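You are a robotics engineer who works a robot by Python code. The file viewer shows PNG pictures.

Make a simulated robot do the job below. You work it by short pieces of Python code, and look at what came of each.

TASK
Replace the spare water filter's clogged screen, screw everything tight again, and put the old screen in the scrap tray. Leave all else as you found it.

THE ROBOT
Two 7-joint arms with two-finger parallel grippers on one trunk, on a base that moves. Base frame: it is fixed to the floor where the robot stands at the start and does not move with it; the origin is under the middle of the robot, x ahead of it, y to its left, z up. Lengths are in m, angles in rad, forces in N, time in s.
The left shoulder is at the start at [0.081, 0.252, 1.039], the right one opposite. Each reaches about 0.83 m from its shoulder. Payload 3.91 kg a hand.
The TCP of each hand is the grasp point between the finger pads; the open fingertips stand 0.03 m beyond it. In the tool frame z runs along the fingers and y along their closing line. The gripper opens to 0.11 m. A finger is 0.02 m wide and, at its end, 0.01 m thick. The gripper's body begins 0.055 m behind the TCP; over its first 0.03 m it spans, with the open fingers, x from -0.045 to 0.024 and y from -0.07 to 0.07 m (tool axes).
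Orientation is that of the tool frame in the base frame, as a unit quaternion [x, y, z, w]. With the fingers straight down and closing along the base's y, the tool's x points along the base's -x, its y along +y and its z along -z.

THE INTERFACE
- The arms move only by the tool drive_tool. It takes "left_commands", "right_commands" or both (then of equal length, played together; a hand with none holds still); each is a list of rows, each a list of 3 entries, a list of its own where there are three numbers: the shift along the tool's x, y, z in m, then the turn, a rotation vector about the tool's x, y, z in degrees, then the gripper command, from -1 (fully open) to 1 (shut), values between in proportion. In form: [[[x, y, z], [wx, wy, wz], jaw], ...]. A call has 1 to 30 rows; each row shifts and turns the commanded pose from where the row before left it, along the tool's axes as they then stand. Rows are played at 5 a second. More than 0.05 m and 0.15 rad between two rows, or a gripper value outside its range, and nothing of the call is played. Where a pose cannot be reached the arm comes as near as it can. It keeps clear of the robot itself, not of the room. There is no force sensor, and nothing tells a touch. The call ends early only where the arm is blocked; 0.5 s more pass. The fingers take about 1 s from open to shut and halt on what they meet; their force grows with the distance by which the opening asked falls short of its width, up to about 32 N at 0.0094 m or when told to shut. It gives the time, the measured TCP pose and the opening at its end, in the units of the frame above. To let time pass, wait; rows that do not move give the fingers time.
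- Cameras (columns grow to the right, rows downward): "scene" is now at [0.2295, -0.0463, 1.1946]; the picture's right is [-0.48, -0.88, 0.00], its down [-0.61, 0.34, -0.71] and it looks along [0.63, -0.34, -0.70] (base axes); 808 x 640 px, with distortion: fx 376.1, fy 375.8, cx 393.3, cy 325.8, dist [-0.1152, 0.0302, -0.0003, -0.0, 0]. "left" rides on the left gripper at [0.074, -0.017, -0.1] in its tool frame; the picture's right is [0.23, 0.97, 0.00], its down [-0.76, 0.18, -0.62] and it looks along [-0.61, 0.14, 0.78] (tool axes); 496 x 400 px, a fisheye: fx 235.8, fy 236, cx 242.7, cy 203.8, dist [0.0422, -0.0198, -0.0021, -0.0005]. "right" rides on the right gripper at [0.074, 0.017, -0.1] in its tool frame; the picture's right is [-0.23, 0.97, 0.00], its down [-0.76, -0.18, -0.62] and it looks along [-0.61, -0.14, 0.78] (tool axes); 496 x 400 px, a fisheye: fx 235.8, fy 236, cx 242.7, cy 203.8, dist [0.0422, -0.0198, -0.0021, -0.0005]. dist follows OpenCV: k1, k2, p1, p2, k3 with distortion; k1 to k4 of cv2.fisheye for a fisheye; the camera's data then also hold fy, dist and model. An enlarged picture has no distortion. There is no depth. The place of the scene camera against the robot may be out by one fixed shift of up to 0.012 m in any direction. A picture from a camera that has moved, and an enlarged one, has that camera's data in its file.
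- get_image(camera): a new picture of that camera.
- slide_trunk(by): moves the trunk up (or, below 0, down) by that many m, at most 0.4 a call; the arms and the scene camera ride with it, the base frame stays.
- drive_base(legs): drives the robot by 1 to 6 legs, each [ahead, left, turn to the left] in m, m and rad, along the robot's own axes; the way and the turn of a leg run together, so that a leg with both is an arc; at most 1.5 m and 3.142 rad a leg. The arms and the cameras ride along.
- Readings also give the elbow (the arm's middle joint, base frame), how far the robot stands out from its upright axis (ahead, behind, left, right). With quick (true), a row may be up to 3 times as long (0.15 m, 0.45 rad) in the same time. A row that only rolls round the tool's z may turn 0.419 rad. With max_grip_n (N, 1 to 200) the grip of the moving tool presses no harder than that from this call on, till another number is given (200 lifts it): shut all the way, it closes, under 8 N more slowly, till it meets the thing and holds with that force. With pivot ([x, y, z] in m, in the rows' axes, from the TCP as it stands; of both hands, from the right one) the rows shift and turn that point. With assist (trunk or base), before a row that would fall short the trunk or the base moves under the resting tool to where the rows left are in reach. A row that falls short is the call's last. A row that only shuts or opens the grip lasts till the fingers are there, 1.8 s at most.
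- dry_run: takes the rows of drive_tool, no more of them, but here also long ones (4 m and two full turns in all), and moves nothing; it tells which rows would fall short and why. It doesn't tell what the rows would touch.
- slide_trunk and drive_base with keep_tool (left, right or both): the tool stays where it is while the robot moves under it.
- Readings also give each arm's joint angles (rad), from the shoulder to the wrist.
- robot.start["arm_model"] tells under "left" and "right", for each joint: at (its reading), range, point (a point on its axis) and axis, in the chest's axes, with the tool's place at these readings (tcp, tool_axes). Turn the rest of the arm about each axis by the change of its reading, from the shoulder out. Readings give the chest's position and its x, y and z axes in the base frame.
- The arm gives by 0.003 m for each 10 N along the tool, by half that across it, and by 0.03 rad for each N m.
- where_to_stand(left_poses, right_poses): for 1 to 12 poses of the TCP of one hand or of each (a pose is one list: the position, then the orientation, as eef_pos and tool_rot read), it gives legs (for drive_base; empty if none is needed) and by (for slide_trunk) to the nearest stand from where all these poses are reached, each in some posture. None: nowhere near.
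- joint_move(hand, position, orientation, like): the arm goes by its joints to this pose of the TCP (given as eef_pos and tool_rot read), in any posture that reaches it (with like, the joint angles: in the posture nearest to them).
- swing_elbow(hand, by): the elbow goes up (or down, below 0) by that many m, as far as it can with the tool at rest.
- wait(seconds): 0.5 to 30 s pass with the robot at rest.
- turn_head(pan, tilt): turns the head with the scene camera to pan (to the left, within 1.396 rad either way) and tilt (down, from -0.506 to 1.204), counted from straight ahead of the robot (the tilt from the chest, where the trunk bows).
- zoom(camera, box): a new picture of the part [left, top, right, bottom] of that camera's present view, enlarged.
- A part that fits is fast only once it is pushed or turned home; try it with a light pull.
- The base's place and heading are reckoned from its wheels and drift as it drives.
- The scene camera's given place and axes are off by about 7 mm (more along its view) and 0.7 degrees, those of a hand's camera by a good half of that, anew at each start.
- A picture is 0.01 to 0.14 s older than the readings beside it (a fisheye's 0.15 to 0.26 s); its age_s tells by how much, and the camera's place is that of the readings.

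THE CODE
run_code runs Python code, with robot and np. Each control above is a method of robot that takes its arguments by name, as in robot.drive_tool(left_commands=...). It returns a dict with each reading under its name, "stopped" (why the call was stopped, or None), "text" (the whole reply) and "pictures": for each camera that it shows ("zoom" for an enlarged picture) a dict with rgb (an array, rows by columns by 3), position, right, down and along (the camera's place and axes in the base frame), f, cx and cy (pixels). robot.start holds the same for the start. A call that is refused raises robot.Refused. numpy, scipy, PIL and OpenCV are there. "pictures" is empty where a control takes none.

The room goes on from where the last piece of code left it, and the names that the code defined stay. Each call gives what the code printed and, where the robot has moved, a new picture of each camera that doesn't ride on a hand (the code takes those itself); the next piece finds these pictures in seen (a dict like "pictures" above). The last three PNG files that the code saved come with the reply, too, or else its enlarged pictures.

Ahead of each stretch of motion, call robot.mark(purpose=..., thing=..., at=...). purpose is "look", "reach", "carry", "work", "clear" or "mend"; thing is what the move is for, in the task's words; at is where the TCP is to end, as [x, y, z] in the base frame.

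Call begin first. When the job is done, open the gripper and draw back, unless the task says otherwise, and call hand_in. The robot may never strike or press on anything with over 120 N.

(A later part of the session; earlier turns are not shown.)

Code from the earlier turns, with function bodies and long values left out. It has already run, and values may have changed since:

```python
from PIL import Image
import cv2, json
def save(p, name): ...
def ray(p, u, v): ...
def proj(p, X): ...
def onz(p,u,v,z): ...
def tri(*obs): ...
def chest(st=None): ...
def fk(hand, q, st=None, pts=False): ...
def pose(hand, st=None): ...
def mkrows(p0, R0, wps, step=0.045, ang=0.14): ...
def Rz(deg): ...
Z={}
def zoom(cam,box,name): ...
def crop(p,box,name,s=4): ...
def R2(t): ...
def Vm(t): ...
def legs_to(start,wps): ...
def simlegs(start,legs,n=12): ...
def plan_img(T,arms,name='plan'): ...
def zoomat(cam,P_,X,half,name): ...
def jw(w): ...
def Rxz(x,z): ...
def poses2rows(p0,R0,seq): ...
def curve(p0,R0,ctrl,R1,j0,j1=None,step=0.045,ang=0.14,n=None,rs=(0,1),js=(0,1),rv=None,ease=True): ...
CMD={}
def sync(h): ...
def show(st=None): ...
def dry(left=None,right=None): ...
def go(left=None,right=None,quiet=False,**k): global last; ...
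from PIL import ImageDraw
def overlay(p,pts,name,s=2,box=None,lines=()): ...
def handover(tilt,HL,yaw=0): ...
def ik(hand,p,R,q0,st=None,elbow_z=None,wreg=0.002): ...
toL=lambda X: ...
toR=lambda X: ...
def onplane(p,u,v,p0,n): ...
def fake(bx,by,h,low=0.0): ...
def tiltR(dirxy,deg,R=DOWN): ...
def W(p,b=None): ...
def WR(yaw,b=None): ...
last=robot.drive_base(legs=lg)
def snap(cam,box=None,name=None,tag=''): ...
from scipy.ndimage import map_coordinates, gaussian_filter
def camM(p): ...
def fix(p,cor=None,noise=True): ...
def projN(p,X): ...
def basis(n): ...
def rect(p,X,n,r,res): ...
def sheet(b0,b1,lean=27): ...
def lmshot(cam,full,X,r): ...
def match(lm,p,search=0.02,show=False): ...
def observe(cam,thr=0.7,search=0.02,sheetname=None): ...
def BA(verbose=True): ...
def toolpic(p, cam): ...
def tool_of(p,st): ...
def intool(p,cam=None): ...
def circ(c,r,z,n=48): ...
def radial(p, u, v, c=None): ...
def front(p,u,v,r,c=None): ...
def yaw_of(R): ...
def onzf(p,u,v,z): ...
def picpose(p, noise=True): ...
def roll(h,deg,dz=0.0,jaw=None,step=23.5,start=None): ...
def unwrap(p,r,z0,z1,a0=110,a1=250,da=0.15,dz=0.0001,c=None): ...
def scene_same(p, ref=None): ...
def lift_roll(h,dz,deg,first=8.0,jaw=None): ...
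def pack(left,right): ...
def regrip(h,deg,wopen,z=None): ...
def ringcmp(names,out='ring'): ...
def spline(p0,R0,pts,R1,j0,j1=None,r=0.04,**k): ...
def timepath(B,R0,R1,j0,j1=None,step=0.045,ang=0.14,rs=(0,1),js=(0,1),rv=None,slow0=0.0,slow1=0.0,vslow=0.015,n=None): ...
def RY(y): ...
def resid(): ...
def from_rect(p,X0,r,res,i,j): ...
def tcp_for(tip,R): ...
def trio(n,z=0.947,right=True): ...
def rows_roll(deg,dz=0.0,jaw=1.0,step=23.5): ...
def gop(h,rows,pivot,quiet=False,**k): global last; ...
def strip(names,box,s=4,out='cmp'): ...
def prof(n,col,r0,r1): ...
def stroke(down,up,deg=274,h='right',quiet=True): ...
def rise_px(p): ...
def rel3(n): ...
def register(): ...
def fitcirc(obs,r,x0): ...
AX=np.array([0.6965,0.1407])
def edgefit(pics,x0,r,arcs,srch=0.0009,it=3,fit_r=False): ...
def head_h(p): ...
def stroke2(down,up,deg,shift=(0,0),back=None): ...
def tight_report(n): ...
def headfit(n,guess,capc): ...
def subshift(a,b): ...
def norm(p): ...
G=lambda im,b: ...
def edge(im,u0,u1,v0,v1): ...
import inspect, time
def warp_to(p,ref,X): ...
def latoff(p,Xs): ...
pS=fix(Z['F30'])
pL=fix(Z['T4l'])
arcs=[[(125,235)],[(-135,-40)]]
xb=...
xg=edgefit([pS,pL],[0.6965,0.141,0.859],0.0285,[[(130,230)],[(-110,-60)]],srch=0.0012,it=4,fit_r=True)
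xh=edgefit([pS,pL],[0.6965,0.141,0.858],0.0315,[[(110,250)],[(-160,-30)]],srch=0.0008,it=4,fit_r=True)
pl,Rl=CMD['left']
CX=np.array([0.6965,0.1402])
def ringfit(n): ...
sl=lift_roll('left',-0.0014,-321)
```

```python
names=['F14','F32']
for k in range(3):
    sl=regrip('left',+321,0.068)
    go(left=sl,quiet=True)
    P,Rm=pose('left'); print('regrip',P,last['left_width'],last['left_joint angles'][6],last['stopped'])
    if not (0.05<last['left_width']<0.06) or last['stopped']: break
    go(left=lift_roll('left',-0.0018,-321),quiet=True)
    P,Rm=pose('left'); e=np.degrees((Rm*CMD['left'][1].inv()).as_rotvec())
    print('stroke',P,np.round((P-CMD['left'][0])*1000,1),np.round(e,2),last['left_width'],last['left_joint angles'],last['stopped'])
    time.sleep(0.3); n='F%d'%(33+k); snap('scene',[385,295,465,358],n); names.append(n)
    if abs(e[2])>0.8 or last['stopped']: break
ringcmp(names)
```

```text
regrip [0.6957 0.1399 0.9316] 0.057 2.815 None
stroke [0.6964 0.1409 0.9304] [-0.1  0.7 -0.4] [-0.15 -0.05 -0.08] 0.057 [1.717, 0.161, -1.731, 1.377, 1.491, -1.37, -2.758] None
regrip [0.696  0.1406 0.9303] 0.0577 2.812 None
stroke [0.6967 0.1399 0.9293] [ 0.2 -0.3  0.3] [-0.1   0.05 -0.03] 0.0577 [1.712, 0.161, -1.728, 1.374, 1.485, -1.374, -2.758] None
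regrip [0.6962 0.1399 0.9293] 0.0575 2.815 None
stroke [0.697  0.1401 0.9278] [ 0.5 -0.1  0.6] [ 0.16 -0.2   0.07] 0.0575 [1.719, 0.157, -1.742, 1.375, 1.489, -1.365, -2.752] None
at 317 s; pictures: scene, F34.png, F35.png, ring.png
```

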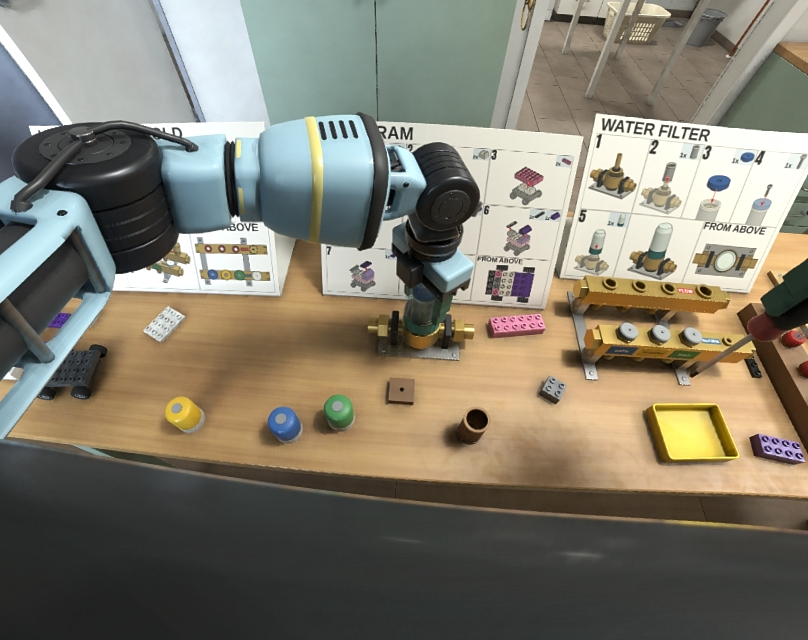

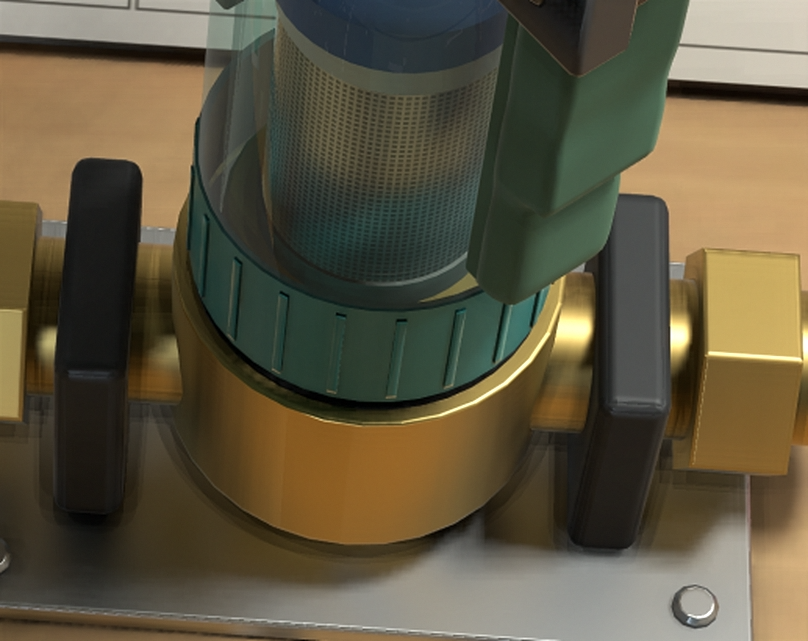

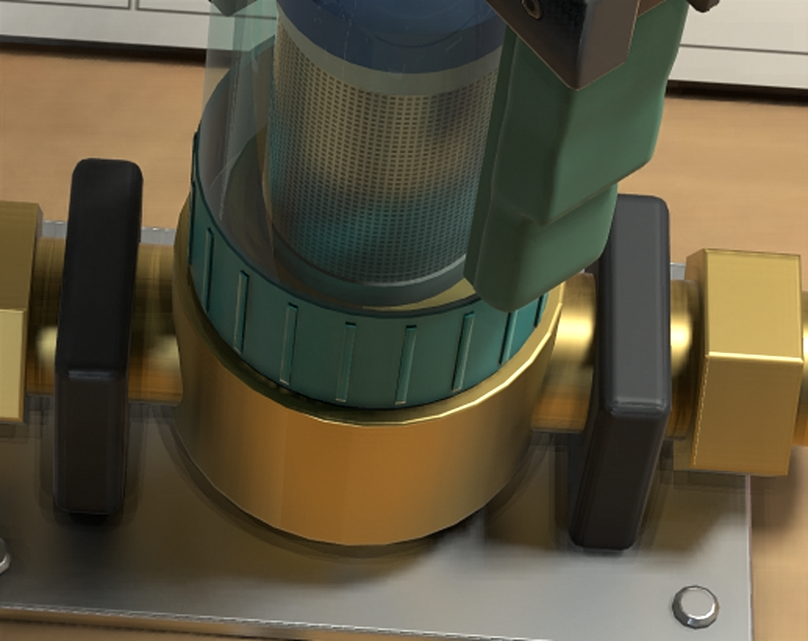

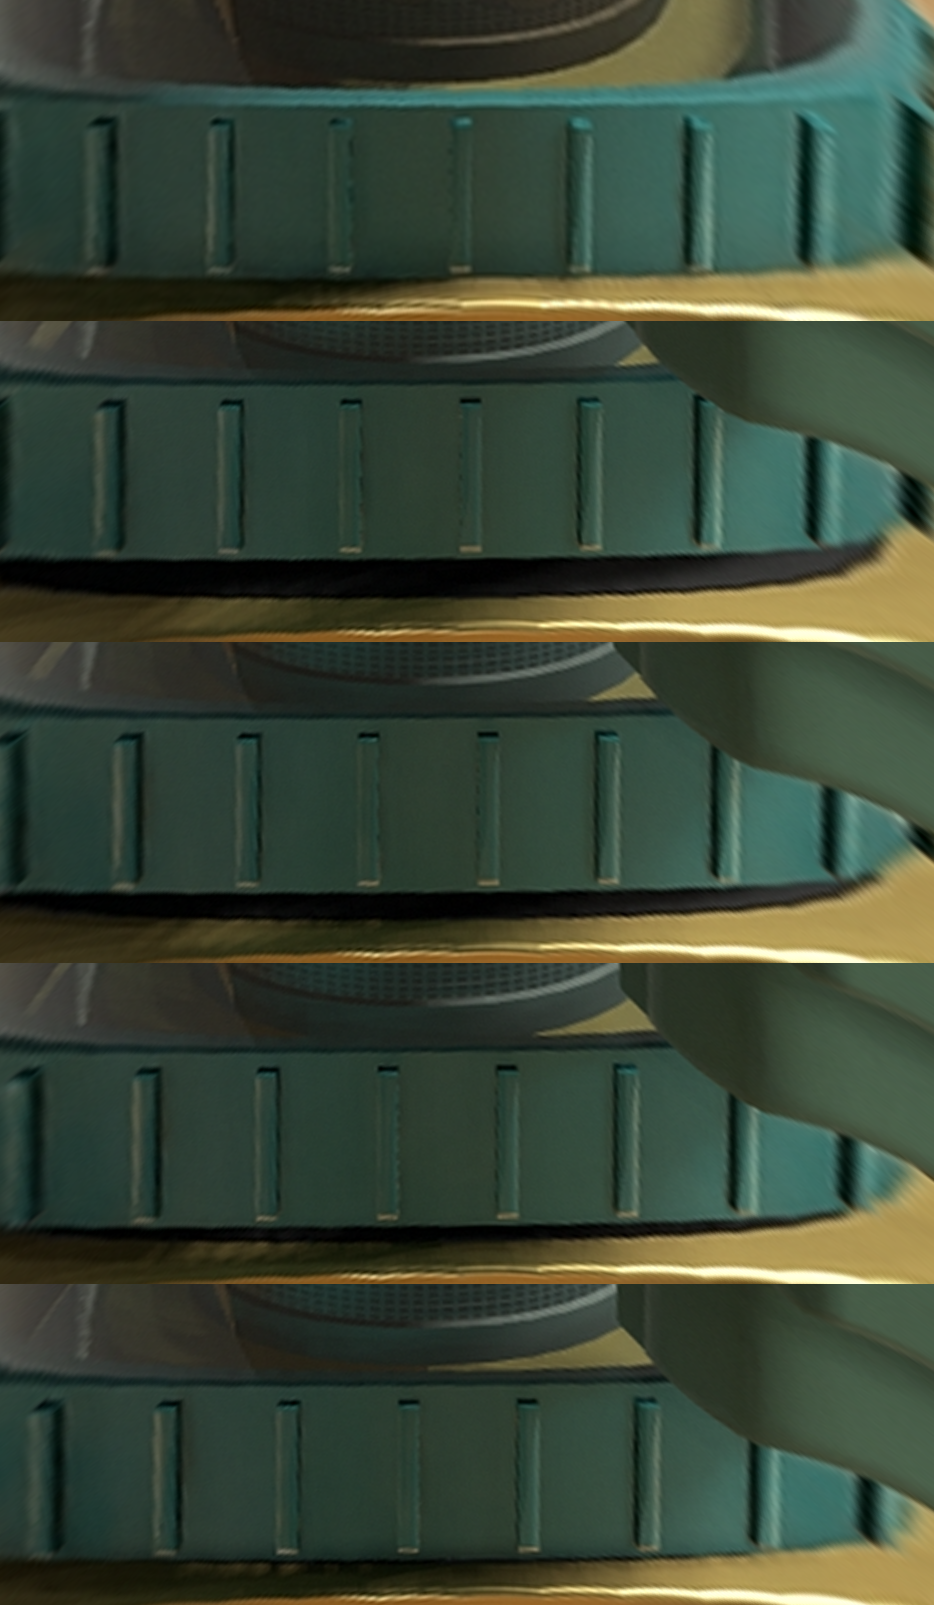

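```python
def wind(tag=''):
    P,Rm=pose('left'); e=np.degrees((Rm*CMD['left'][1].inv()).as_rotvec())
    print(tag,'yaw',round(yaw_of(Rm),1),P,np.round((P-CMD['left'][0])*1000,1),'wind',np.round(e,2),'w',last['left_width'],'j7',last['left_joint angles'][6],last['stopped']); return e[2]
go(left=regrip('left',+231,0.068),quiet=True); wind('regrip')
go(left=lift_roll('left',-0.0008,-140),quiet=True); wind('turn')
time.sleep(0.3); snap('scene',[385,295,465,358],'F36'); snap('left',[170,70,320,220],'F36l'); ringcmp(['F14','F35','F36'])
```

```text
regrip yaw 0.0 [0.6947 0.141  0.9267] [-1.8  0.8 -0.5] wind [ 0.11  0.11 -0.  ] w 0.056 j7 1.264 None
turn yaw -139.5 [0.6957 0.1413 0.9259] [-0.8  1.1 -0.5] wind [-0.18 -0.19  0.5 ] w 0.056 j7 -1.166 None
at 323 s; pictures: scene, F36.png, F36l.png, ring.png
```

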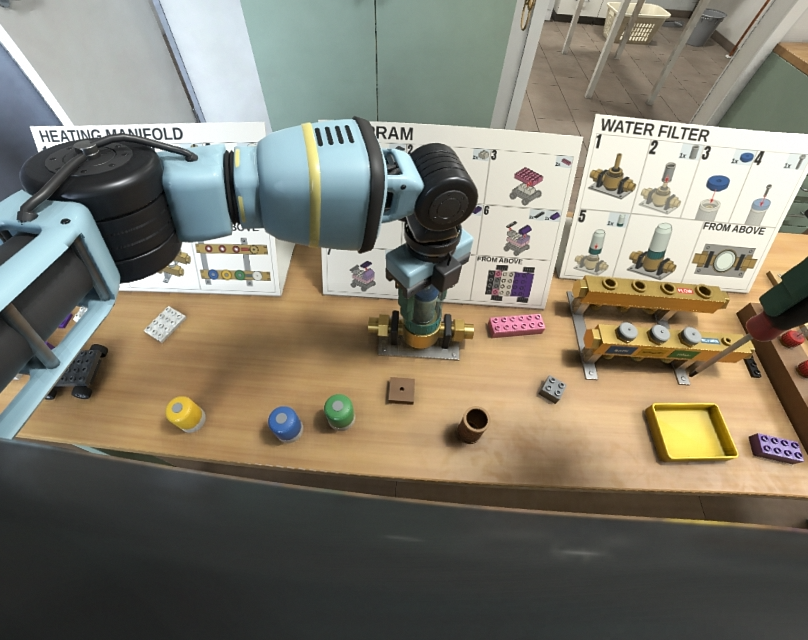

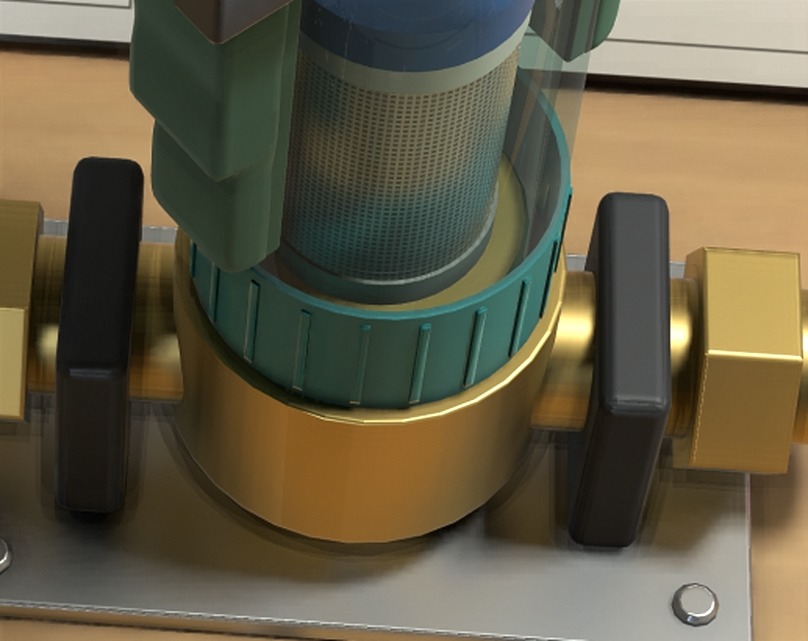

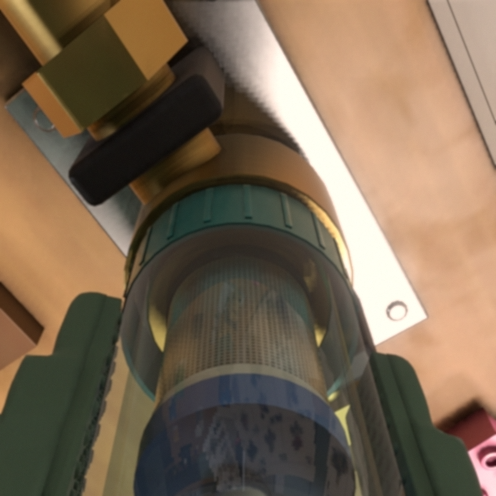

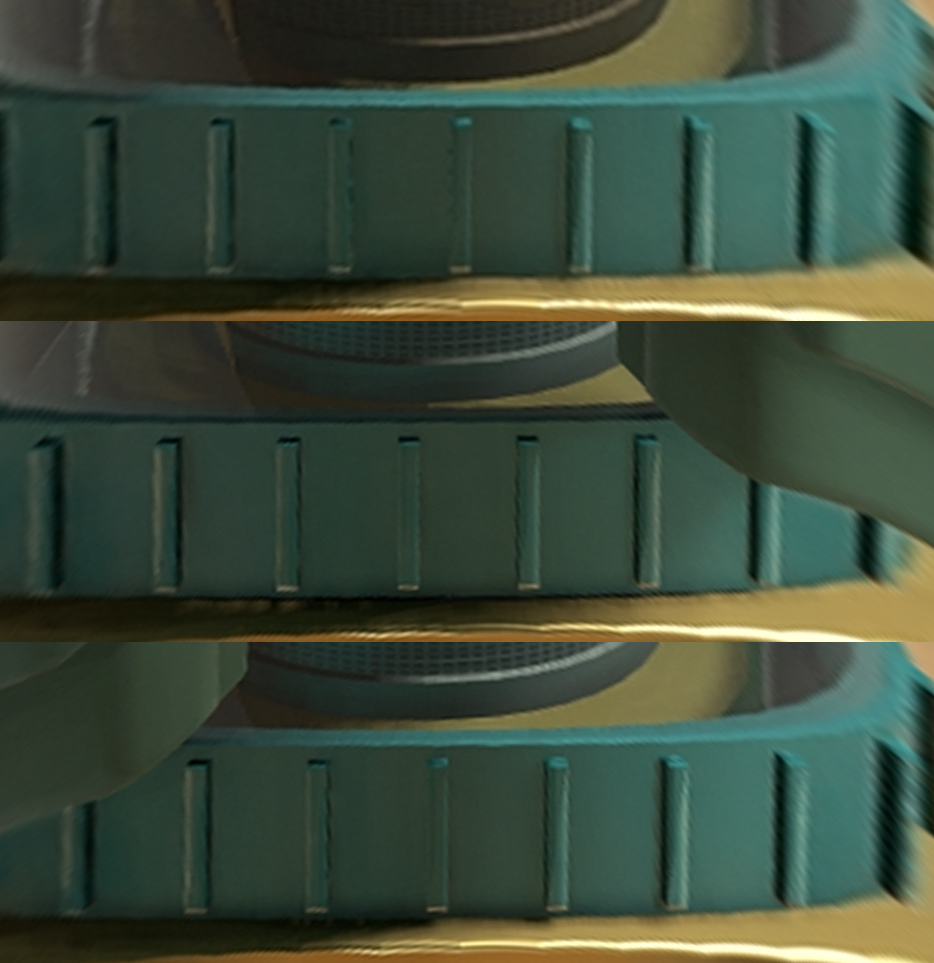

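```python
def ribphase(n):
    u=unwrap(scene_same(Z[n]),0.030,0.852,0.90,dz=0.00015).astype(float)
    g=u[140:250,270:690].mean((0,2)); g=np.abs(np.gradient(gaussian_filter(g,1.5))); x=np.arange(270,690)
    z=np.sum((g-g.mean())*np.exp(2j*np.pi*x/120.0)); return round(np.angle(z)/(2*np.pi)*18%18,1)
go(left=roll('left',-22,step=11),quiet=True); wind('turn')
time.sleep(0.3); snap('scene',[385,295,465,358],'F37'); ringcmp(['F14','F36','F37'])
print([(n,ribphase(n)) for n in ('F14','F35','F36','F37')])
```

```text
turn yaw -160.0 [0.6955 0.1408 0.9257] [-1.   0.6 -0.7] wind [-0.1  -0.13  2.04] w 0.0567 j7 -1.52 None
[('F14', np.float64(14.6)), ('F35', np.float64(7.0)), ('F36', np.float64(11.5)), ('F37', np.float64(11.7))]
at 324 s; pictures: scene, F37.png, ring.png
```

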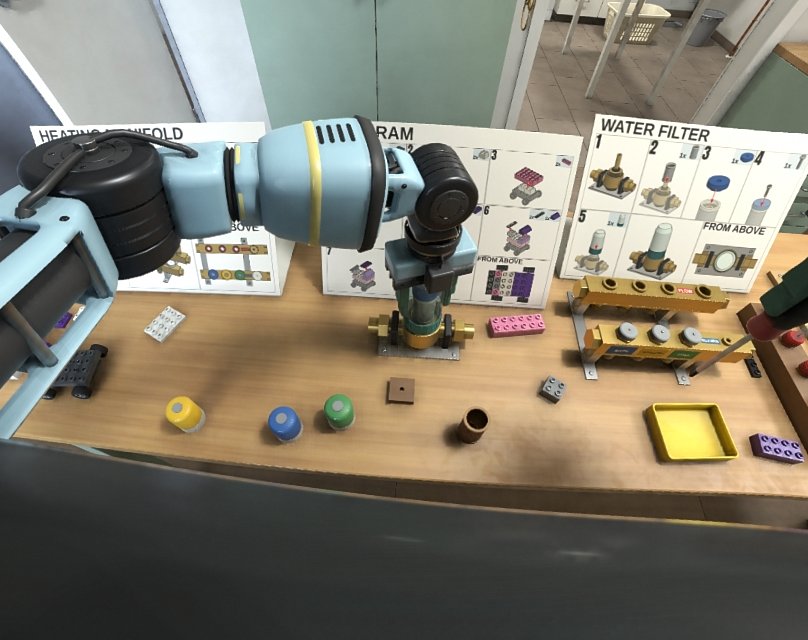

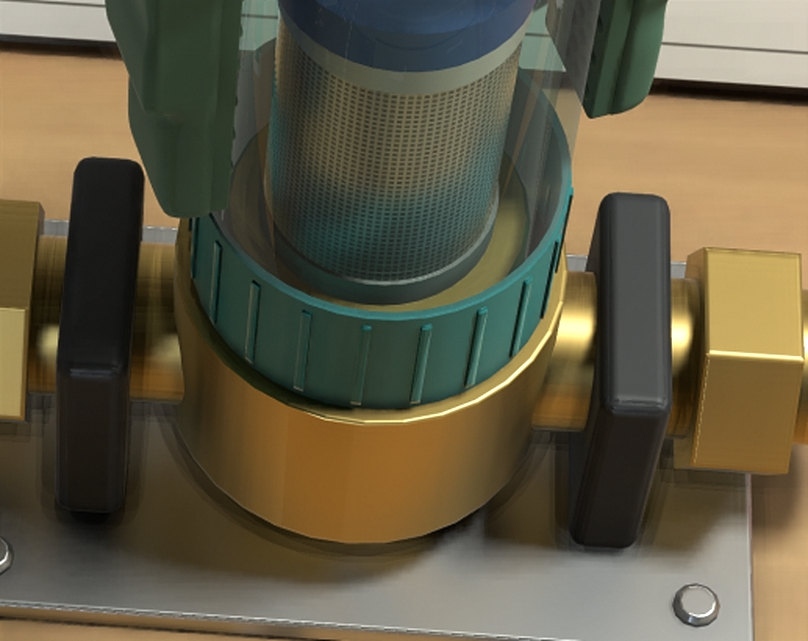

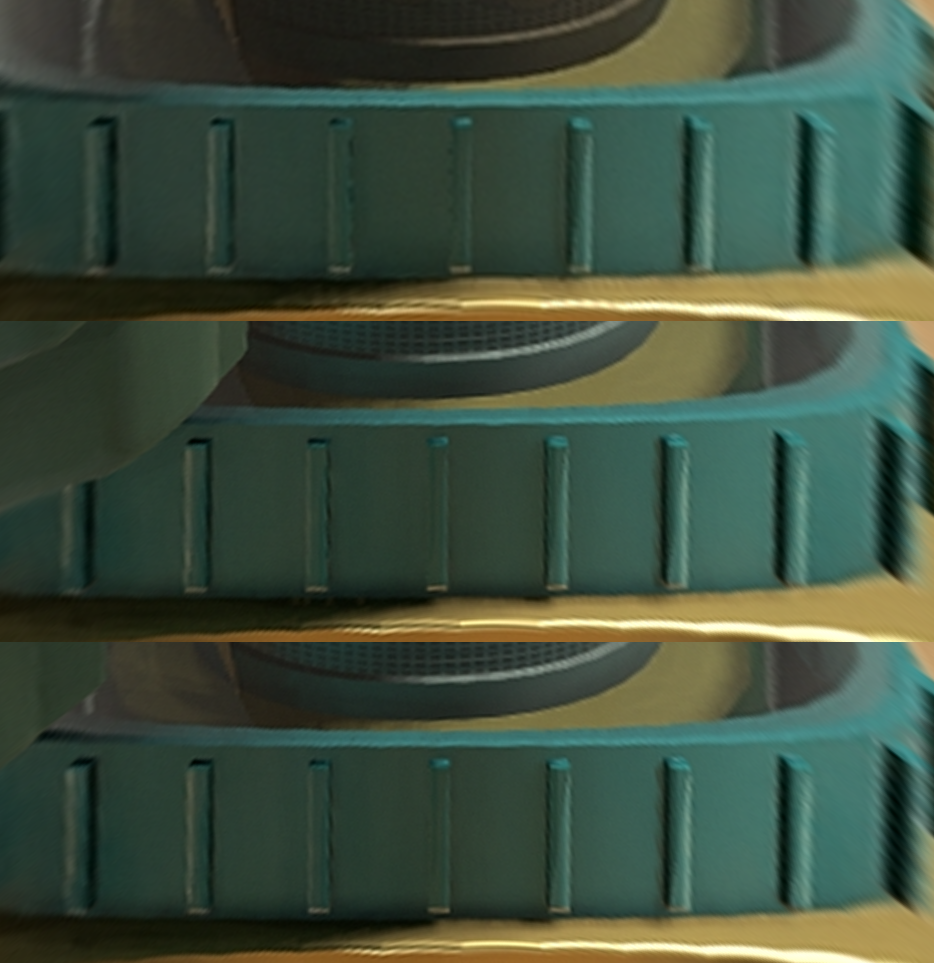

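```python
def ring_h(n):
    p=Z[n]; 
    # align on the fixed housing, measure the ribs' lower ends and the ring's lower edge
    u=unwrap(scene_same(p),0.030,0.845,0.90,dz=0.00005).astype(float)
    return u
for n in ('F14','F14b','F35','F36','F37'):
    print(n,Z[n]['rgb'].shape,round(Z[n]['f'],1),round(Z[n]['cx'],1),round(Z[n]['cy'],1),np.round(Z[n]['position'],4))
def shift(a,b,box):
    A=Z[a]['rgb'][box[1]:box[3],box[0]:box[2]].mean(2).astype(np.float32); B=Z[b]['rgb'][box[1]:box[3],box[0]:box[2]].mean(2).astype(np.float32)
    A=cv2.GaussianBlur(A,(0,0),0.8); B=cv2.GaussianBlur(B,(0,0),0.8)
    M=np.eye(2,3,dtype=np.float32)
    cc,M=cv2.findTransformECC(A,B,M,cv2.MOTION_TRANSLATION,(3,200,1e-7),None,1)
    return np.round(M[:,2],2),round(cc,3)
for a,b in (('F36','F37'),):
    print('ring',shift(a,b,(340,305,440,400)),shift(a,b,(400,300,530,390)),'ringtop',shift(a,b,(300,295,480,325)))
    print('fixed',shift(a,b,(590,180,690,440)),shift(a,b,(45,140,120,420)),shift(a,b,(650,570,740,635)),shift(a,b,(300,412,470,440)))
a=Z['F36']['rgb'][270:440,260:540]; b=Z['F37']['rgb'][270:440,260:540]
d=np.clip(128+4*(a.astype(float)-b),0,255).astype(np.uint8)
Image.fromarray(np.vstack([np.clip(a*1.8,0,255).astype(np.uint8),np.clip(b*1.8,0,255).astype(np.uint8),d])).resize((840,1530),Image.BICUBIC).save('d.png')
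```

```text
F14 (641, 808, 3) 2166.9 215.4 412.9 [0.3429 0.1624 1.3775]
F14b (641, 808, 3) 4269.3 29.8 775.6 [0.3429 0.1624 1.3775]
F35 (641, 808, 3) 3781.7 83.3 313.0 [0.3435 0.1615 1.3769]
F36 (641, 808, 3) 3781.7 83.3 313.0 [0.3422 0.1619 1.3782]
F37 (641, 808, 3) 3781.7 83.3 313.0 [0.3425 0.1618 1.3777]
ring (array([0.88, 0.57], dtype=float32), 0.993) (array([0.97, 0.38], dtype=float32), 0.988) ringtop (array([0.77, 0.45], dtype=float32), 0.962)
fixed (array([1.04, 0.29], dtype=float32), 0.999) (array([0.61, 0.1 ], dtype=float32), 0.998) (array([0.98, 0.54], dtype=float32), 0.997) (array([0.95, 0.32], dtype=float32), 0.973)
at 324 s; pictures: d.png
```

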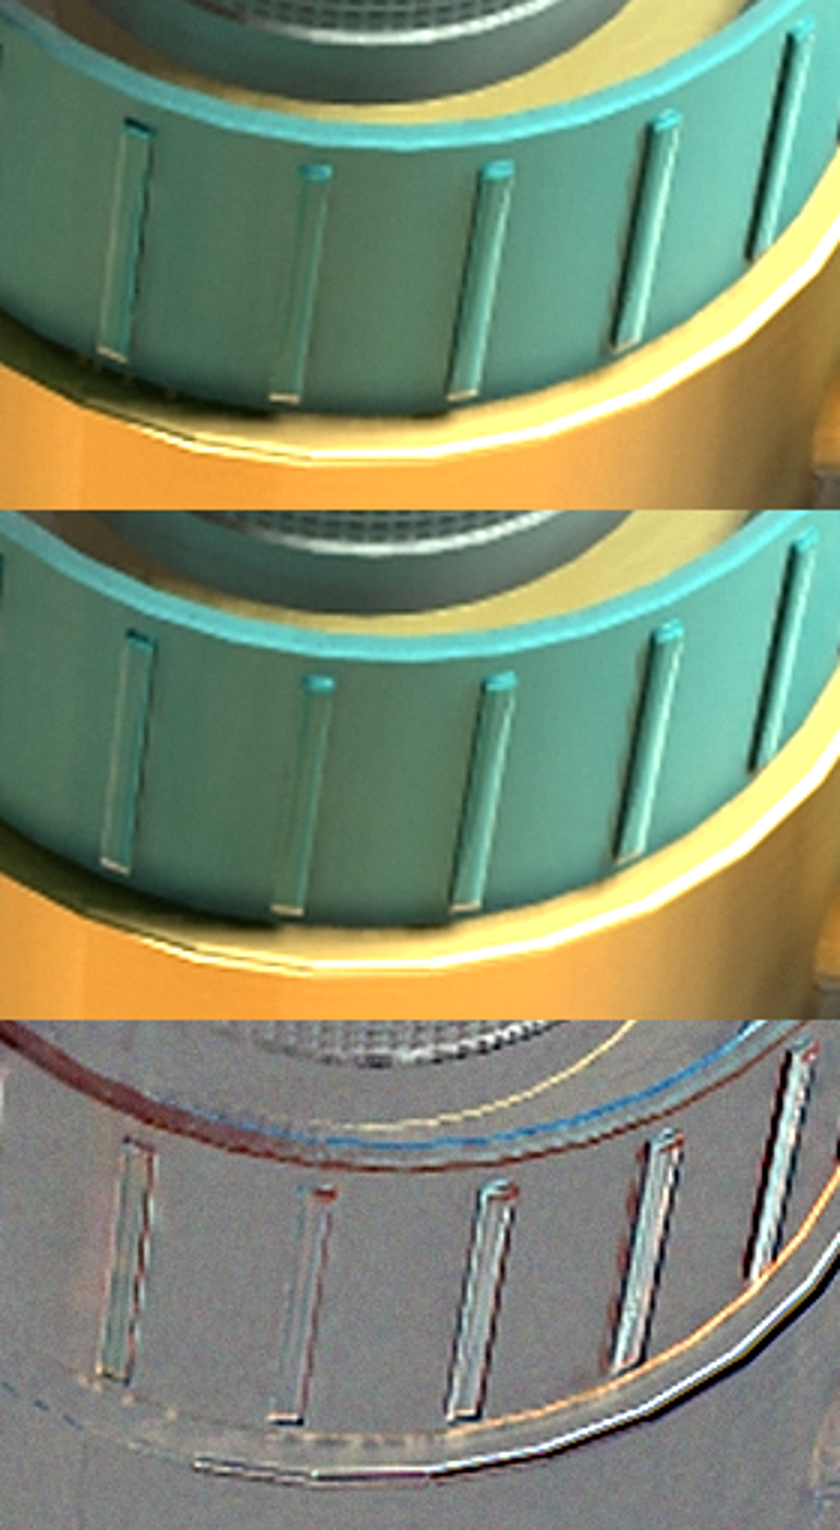

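```python
def rim_profile(n,r,z,a0=140,a1=220):
    p=scene_same(Z[n]); im=gaussian_filter(p['rgb'].astype(np.float32),(0.8,0.8,0))
    A=np.arange(a0,a1,0.25); out=[]
    for a in np.radians(A):
        rr=r+np.linspace(-0.0008,0.0008,81); G=np.c_[cen[0]+rr*np.cos(a),cen[1]+rr*np.sin(a),np.full(81,z)]; uv=projN(p,G)
        g=map_coordinates(im[...,2],[uv[:,1],uv[:,0]],order=3); d=np.abs(np.gradient(g)); d=gaussian_filter(d,2)
        i=np.argmax(d); w=np.clip(d-0.6*d[i],0,None); w[:max(0,i-15)]=0; w[i+15:]=0; out.append((w@rr)/w.sum())
    return A,np.array(out)
import matplotlib; matplotlib.use('Agg')
import matplotlib.pyplot as plt
fig,ax=plt.subplots(3,1,figsize=(11,9))
for k,n in enumerate(('F35','F36','F37')):
    p=scene_same(Z[n]); 
    # the rim's outer edge under the picture point (395,319)
    cen=np.array([0.6957,0.1403]); 
    o,d=ray(p,395,319.5 if n!='F35' else 317); 
    ts=np.linspace(0.5,0.7,4001); Q=o+ts[:,None]*d; i=np.argmax(np.hypot(Q[:,0]-cen[0],Q[:,1]-cen[1])<0.030); z=Q[i,2]
    A,rr=rim_profile(n,0.030,z); res=rr-np.polyval(np.polyfit(A-180,rr,4),A-180)
    ax[k].plot(A,res*1000); ax[k].set_title(n+' z %.4f'%z); ax[k].set_ylim(-0.15,0.15); ax[k].grid()
    for N in (24,32,36,40,48,64):
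        zc=np.mean(res*np.exp(1j*N*np.radians(A)))*2000; print(n,N,round(abs(zc),3),round(np.degrees(np.angle(zc))/N%(360/N),2),end=' | ')
    print()
plt.savefig('rim.png')
```

```text
Traceback (most recent call last):
  File "code126", line 9, in <module>
    import matplotlib; matplotlib.use('Agg')
    ^^^^^^^^^^^^^^^^^
ModuleNotFoundError: No module named 'matplotlib'
at 324 s; pictures: none, as the robot has not moved
```

```python
im=Image.new('RGB',(1000,900),'white'); dr=ImageDraw.Draw(im)
for k,n in enumerate(('F35','F36','F37')):
    p=scene_same(Z[n]); cen=np.array([0.6957,0.1403]); 
    o,d=ray(p,395,319.5 if n!='F35' else 317); 
    ts=np.linspace(0.5,0.7,4001); Q=o+ts[:,None]*d; i=np.argmax(np.hypot(Q[:,0]-cen[0],Q[:,1]-cen[1])<0.030); z=Q[i,2]
    A,rr=rim_profile(n,0.030,z,145,215); res=rr-np.polyval(np.polyfit(A-180,rr,4),A-180)
    dr.line([((a-140)*12.5,150+300*k-v*1e6) for a,v in zip(A,res)],fill='black'); dr.text((5,300*k+5),n+' z %.4f'%z,fill='red')
    for a in range(140,221,10): dr.line([(a-140)*12.5,300*k+20,(a-140)*12.5,300*k+280],fill=(200,200,255))
    for N in (24,32,36,40,48,64):
        zc=np.mean(res*np.exp(1j*N*np.radians(A)))*2000; print(n,N,round(abs(zc),3),round(np.degrees(np.angle(zc))/N%(360/N),2),end=' | ')
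    print()
im.save('rim.png')
```

```text
F35 24 0.33 2.89 | F35 32 0.117 4.67 | F35 36 0.064 1.48 | F35 40 0.05 8.51 | F35 48 0.121 4.05 | F35 64 0.086 2.68 | 
F36 24 0.178 6.1 | F36 32 0.107 8.88 | F36 36 0.113 5.52 | F36 40 0.075 6.03 | F36 48 0.074 1.15 | F36 64 0.061 2.4 | 
F37 24 0.177 5.85 | F37 32 0.132 9.85 | F37 36 0.06 5.4 | F37 40 0.077 3.32 | F37 48 0.113 0.36 | F37 64 0.061 5.26 |
at 324 s; pictures: rim.png
```

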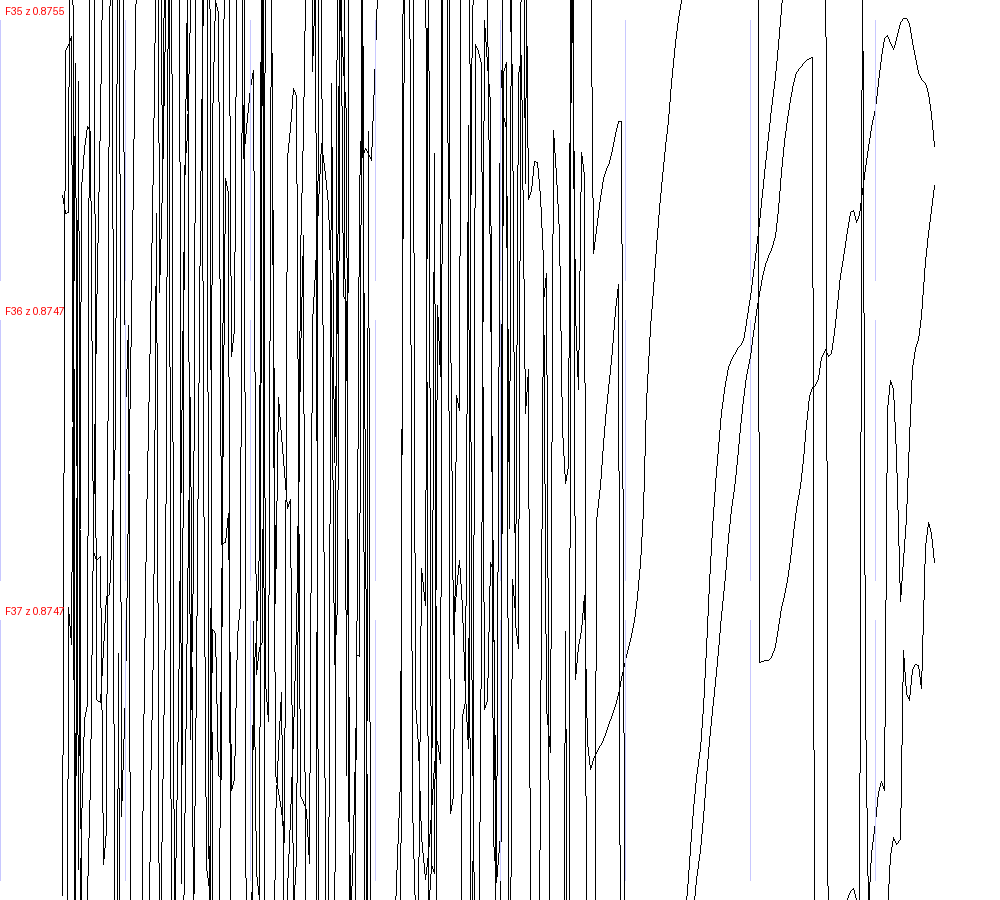

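```python
im=Image.new('RGB',(1000,800),'white'); dr=ImageDraw.Draw(im)
for k,n in enumerate(('F36','F37')):
    g=gaussian_filter(Z[n]['rgb'][...,2].astype(np.float32),(0.7,1.0)); xs=np.arange(310,500); yo=[]; yi=[]
    for x in xs:
        y0=int(round(315.5-(x-392)**2/ (2*232.0)*(1.0)))
        c=g[y0-14:y0+15,x]; j=np.argmax(gaussian_filter(c,2)); d=np.gradient(c); yy=np.arange(y0-14,y0+15)
        w=np.clip(-d,0,None).copy(); w[:j]=0; w[j+8:]=0; w=np.clip(w-0.3*w.max(),0,None); yo.append(w@yy/w.sum())
        w=np.clip(d,0,None).copy(); w[j:]=0; w[:max(0,j-8)]=0; w=np.clip(w-0.3*w.max(),0,None); yi.append(w@yy/w.sum())
    for m,(y,col) in enumerate(((np.array(yo),'black'),(np.array(yi),'red'))):
        res=y-np.polyval(np.polyfit(xs-400,y,4),xs-400)
        dr.line([((x-300)*4.8,100+400*m+200*k+v*150) for x,v in zip(xs,res)],fill=col)
for x in range(300,510,20): dr.line([(x-300)*4.8,0,(x-300)*4.8,800],fill=(200,200,255))
im.save('rim.png')
```

```text
at 324 s; pictures: rim.png
```

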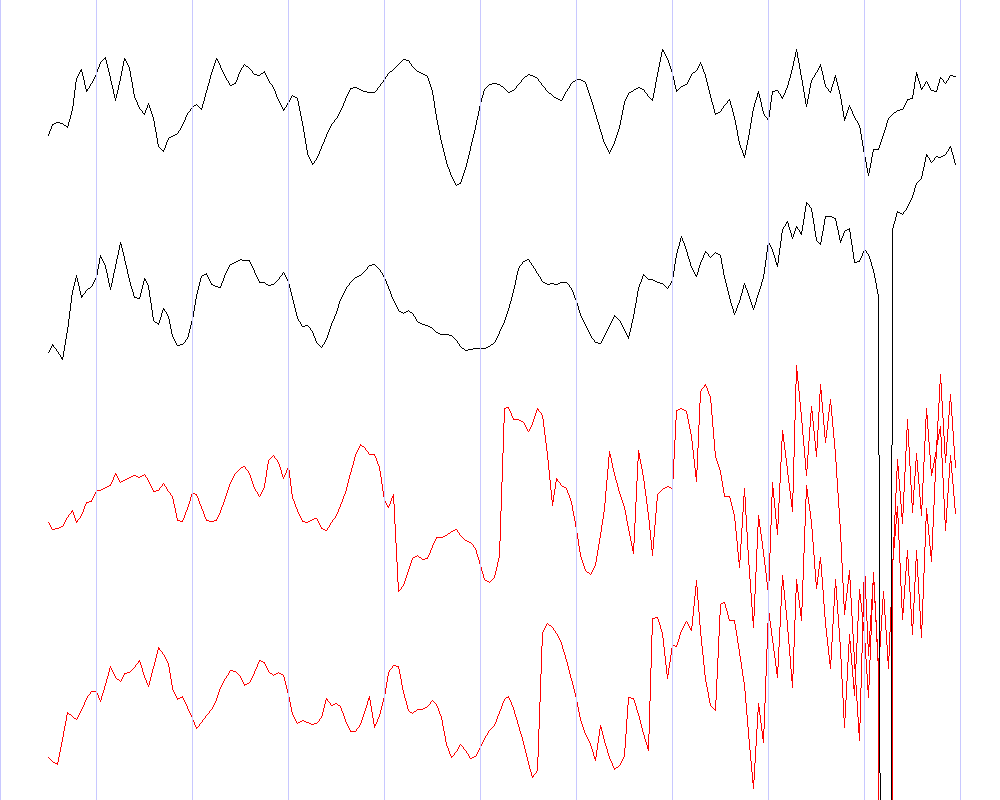

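```python
go(left=roll('left',-8,step=4),quiet=True); wind('turn')
time.sleep(0.3); snap('scene',[385,295,465,358],'F38'); ringcmp(['F14','F37','F38'])
print([(n,ribphase(n)) for n in ('F14','F36','F37','F38')])
a,b='F37','F38'
print('ring',shift(a,b,(340,305,440,400)),shift(a,b,(400,300,530,390)))
print('fixed',shift(a,b,(590,180,690,440)),shift(a,b,(650,570,740,635)),shift(a,b,(300,412,470,440)))
```

```text
turn yaw -168.9 [0.6944 0.1411 0.9254] [-2.1  0.9 -1. ] wind [ 0.01 -0.11  1.14] w 0.058 j7 -1.669 None
[('F14', np.float64(14.6)), ('F36', np.float64(11.5)), ('F37', np.float64(11.7)), ('F38', np.float64(11.8))]
ring (array([ 0.45, -0.24], dtype=float32), 0.952) (array([ 0.45, -0.28], dtype=float32), 0.979)
fixed (array([ 0.5 , -0.29], dtype=float32), 0.99) (array([ 0.46, -0.28], dtype=float32), 0.939) (array([ 0.38, -0.32], dtype=float32), 0.964)
at 324 s; pictures: scene, F38.png, ring.png
```

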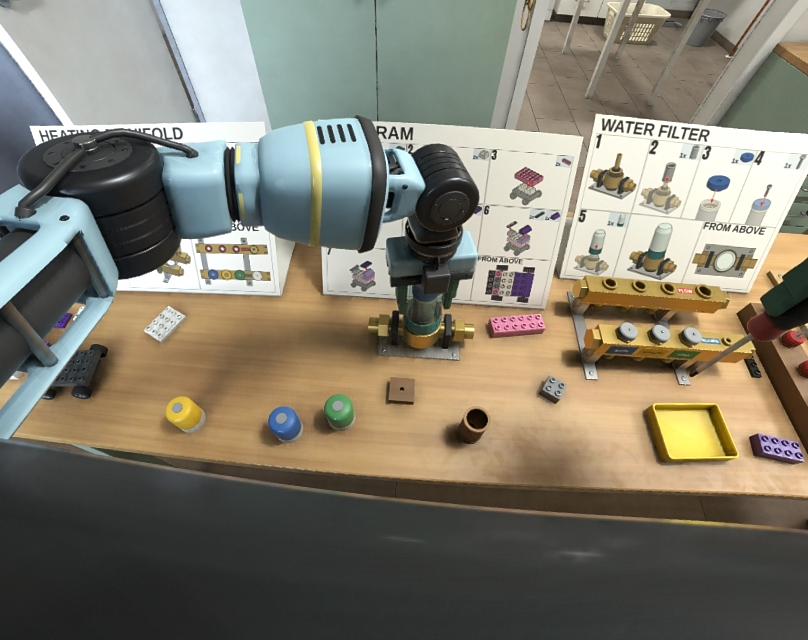

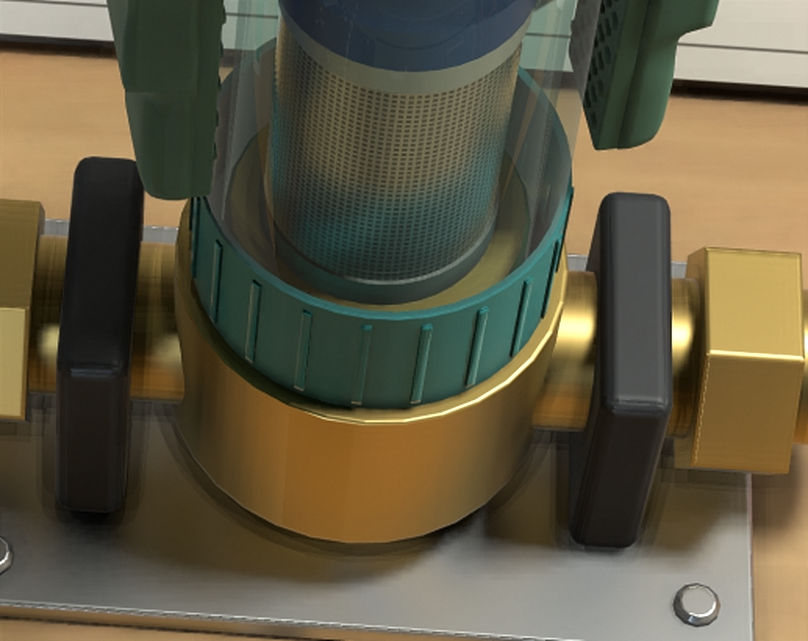

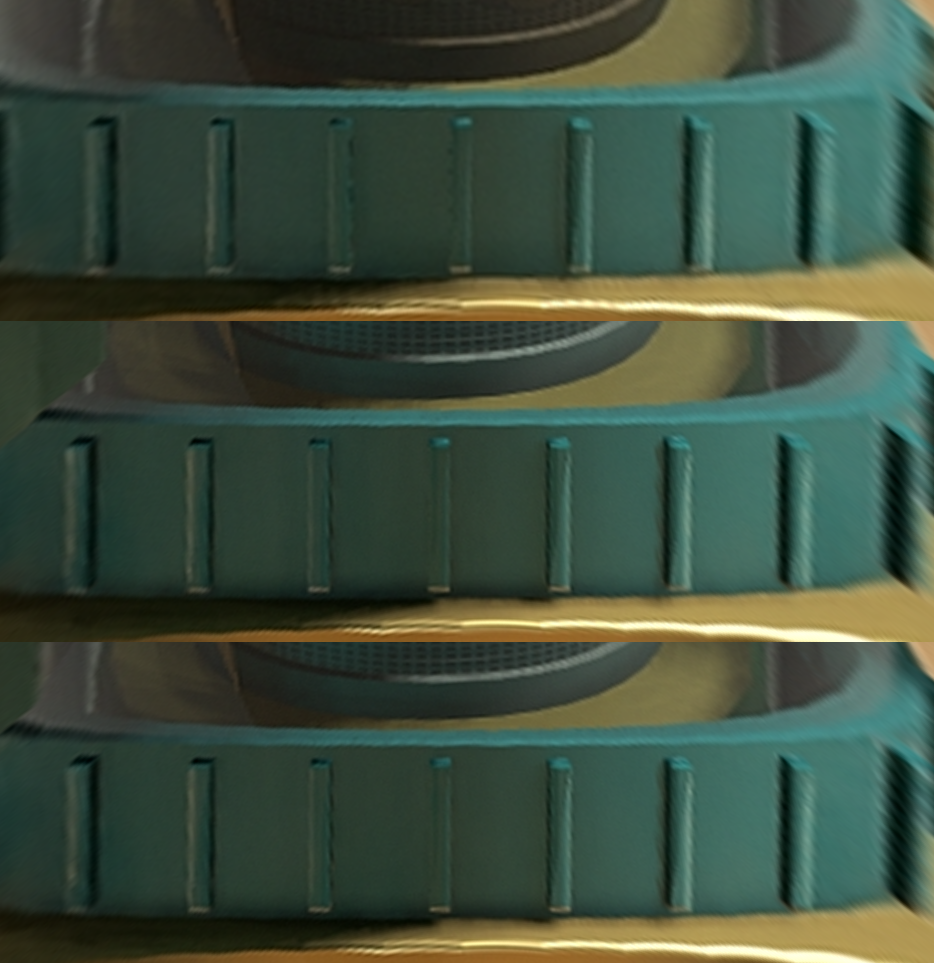

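```python
p=snap('scene',[630,385,760,480],'TR'); q=snap('scene',[445,395,505,455],'OS')
overlay(fix(q),[],'oO',s=1,lines=[circ([0.53,0.06],0.019,0.799),circ([0.53,0.06],0.019,0.860)])
for yw in (0,-30,-60):
    r=robot.where_to_stand(left_poses=[[0.555,-0.305,0.848]+list(RY(yw).as_quat()),[0.555,-0.305,0.95]+list(RY(yw).as_quat())]); print(yw,r['text'])
print({k:v for k,v in last.items() if k not in('pictures','text')})
```

```text
0 legs: [[0.075, -0.3, 0.0]]
by: 0.0
-30 legs: [[0.075, -0.3, 0.0]]
by: 0.0
-60 legs: [[0.075, -0.3, 0.0]]
by: 0.0
{'stopped': None, 'time': 324.5, 'left_eef_pos': [0.6944, 0.1411, 0.9254], 'left_tool_rot': [0.995, 0.097, 0.001, 0.0], 'left_width': 0.058, 'left_joint angles': [1.693, 0.162, -1.712, 1.379, 1.463, -1.382, -1.669], 'left_elbow': [0.5804, 0.4223, 1.1781], 'right_eef_pos': [0.5536, -0.1814, 1.1494], 'right_tool_rot': [0.026, 1.0, 0.0, 0.002], 'right_width': 0.0288, 'right_joint angles': [2.011, 1.22, -1.395, 2.159, 1.815, -1.819, 0.983], 'right_elbow': [0.3487, -0.4002, 1.257], "left joints allow a turn about the tool's z of": [1.222, -4.712], 'trunk travel left (down, up)': [-0.481, 0.034], 'robot x, y, heading': [0.2101, 0.1637, -0.049], 'stands out': [0.582, 0.28, 0.344, 0.624], 'chest position': [0.219, 0.1596, 1.2317], 'chest axes': [[0.9647, -0.0418, -0.2599], [0.0432, 0.9991, -0.0001], [0.2597, -0.0111, 0.9656]], 'head pan, tilt': [0.099, 1.0]}
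at 324 s; pictures: scene, TR.png, OS.png, oO.png
```

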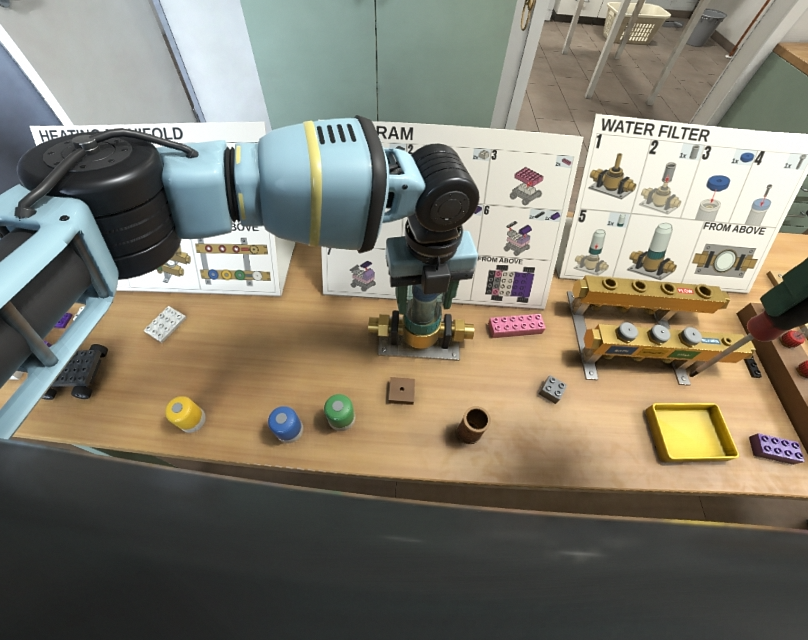

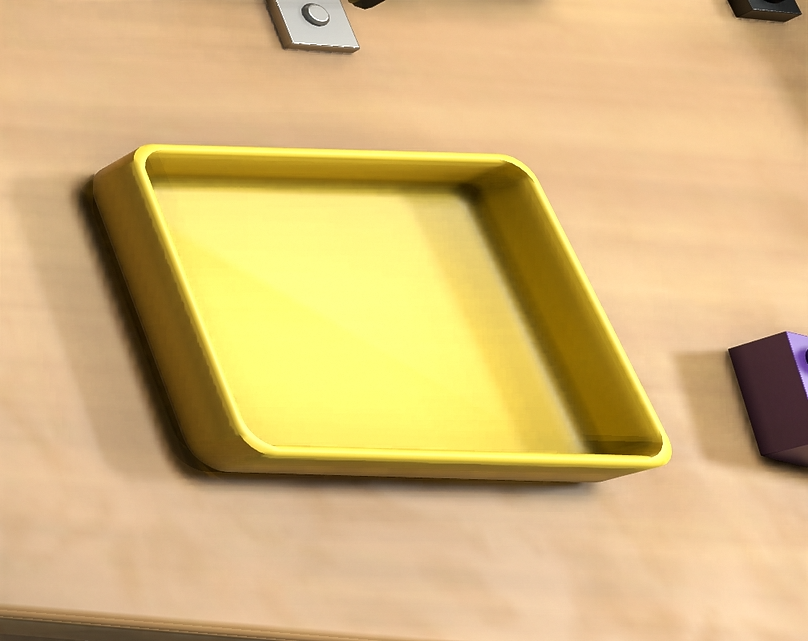

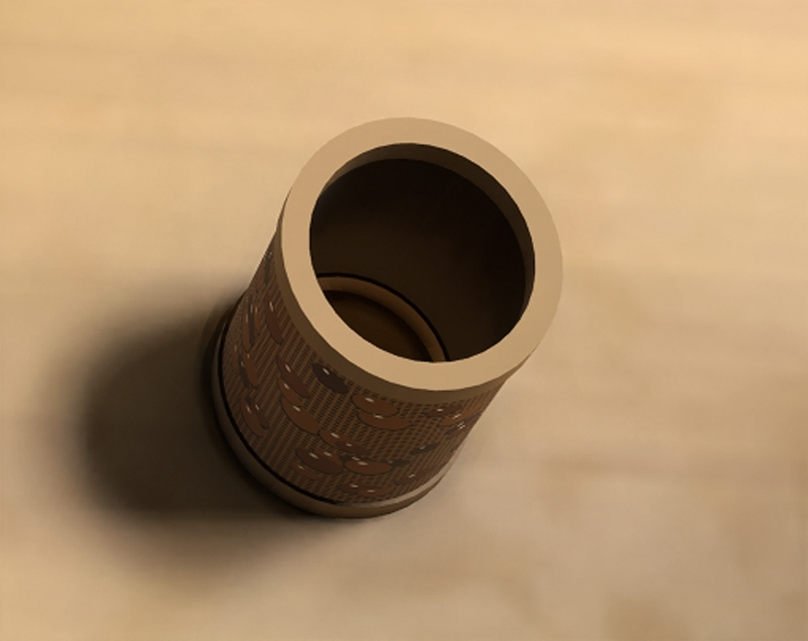

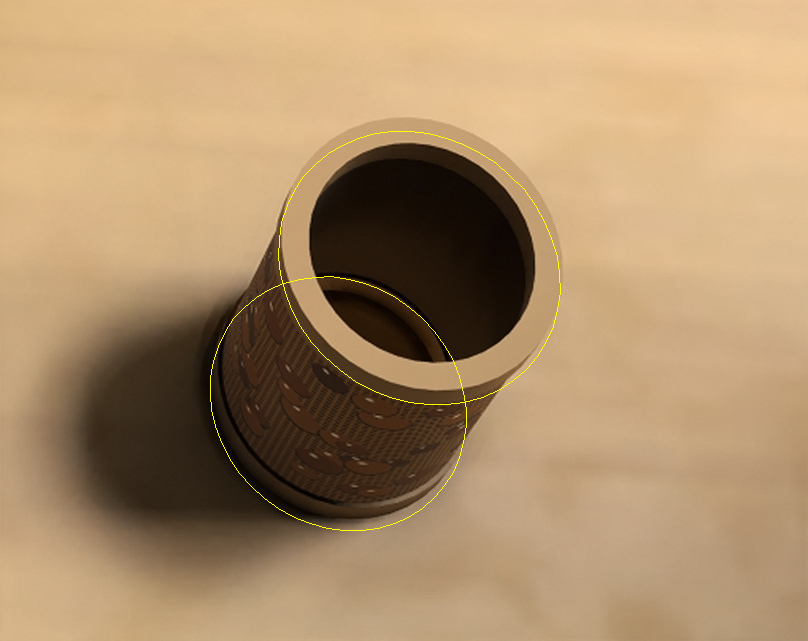

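```python
p=fix(Z['TR'])
for z in (0.819,0.824,0.829):
    print(z,[np.round(onz(p,u,v,z)[:2],4) for u,v in ((131,143),(522,156),(680,469),(250,458))])
print('bottom',[np.round(onz(p,u,v,0.799)[:2],4) for u,v in ((86,172),(200,472),(600,484))])
pl,Rl=CMD['left']
for dy in (0.2,0.25,0.3):
    rows=poses2rows(pl,Rl,[(pl+[0,0,0.1],Rl,0),(np.array([0.555,-0.305+dy,0.95]),RY(-60),0),(np.array([0.555,-0.305+dy,0.848]),RY(-30),0)])
    print(dy,robot.dry_run(left_commands=rows)['text'])
snap('right',None,'T5r')
save(robot.start['pictures']['scene'],'st.png')
```

```text
0.819 [array([ 0.5845, -0.2422]), array([ 0.5879, -0.3603]), array([ 0.4973, -0.3634]), array([ 0.4929, -0.2443])]
0.824 [array([ 0.5824, -0.2385]), array([ 0.5857, -0.3555]), array([ 0.496 , -0.3585]), array([ 0.4916, -0.2406])]
0.829 [array([ 0.5802, -0.2347]), array([ 0.5835, -0.3506]), array([ 0.4946, -0.3537]), array([ 0.4903, -0.2368])]
bottom [array([ 0.5825, -0.2399]), array([ 0.4933, -0.2436]), array([ 0.4971, -0.3577])]
0.2 left hand would fall short: row 2, 3 (row 2: the arm would meet the robot's body; short by 0.081 m and 0.524 rad; no clear posture reaches the last pose from here; it does with the base 0.0 m ahead and -0.1 to the left; it does with the tool turned by [-0.506, -0.14, 0.0] rad about the base axes; with assist the robot looks for a place from which the rows are in reach)
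0.25 left hand would fall short: row 2, 3 (row 2: the arm would meet the robot's body; short by 0.018 m and 0.14 rad; no clear posture reaches the last pose from here; it does with the base -0.071 m ahead and -0.071 to the left; it does with the tool turned by [-0.227, 0.14, 0.0] rad about the base axes; with assist the robot looks for a place from which the rows are in reach)
0.3 every row is in reach
at 324 s; pictures: scene, T5r.png, st.png
```

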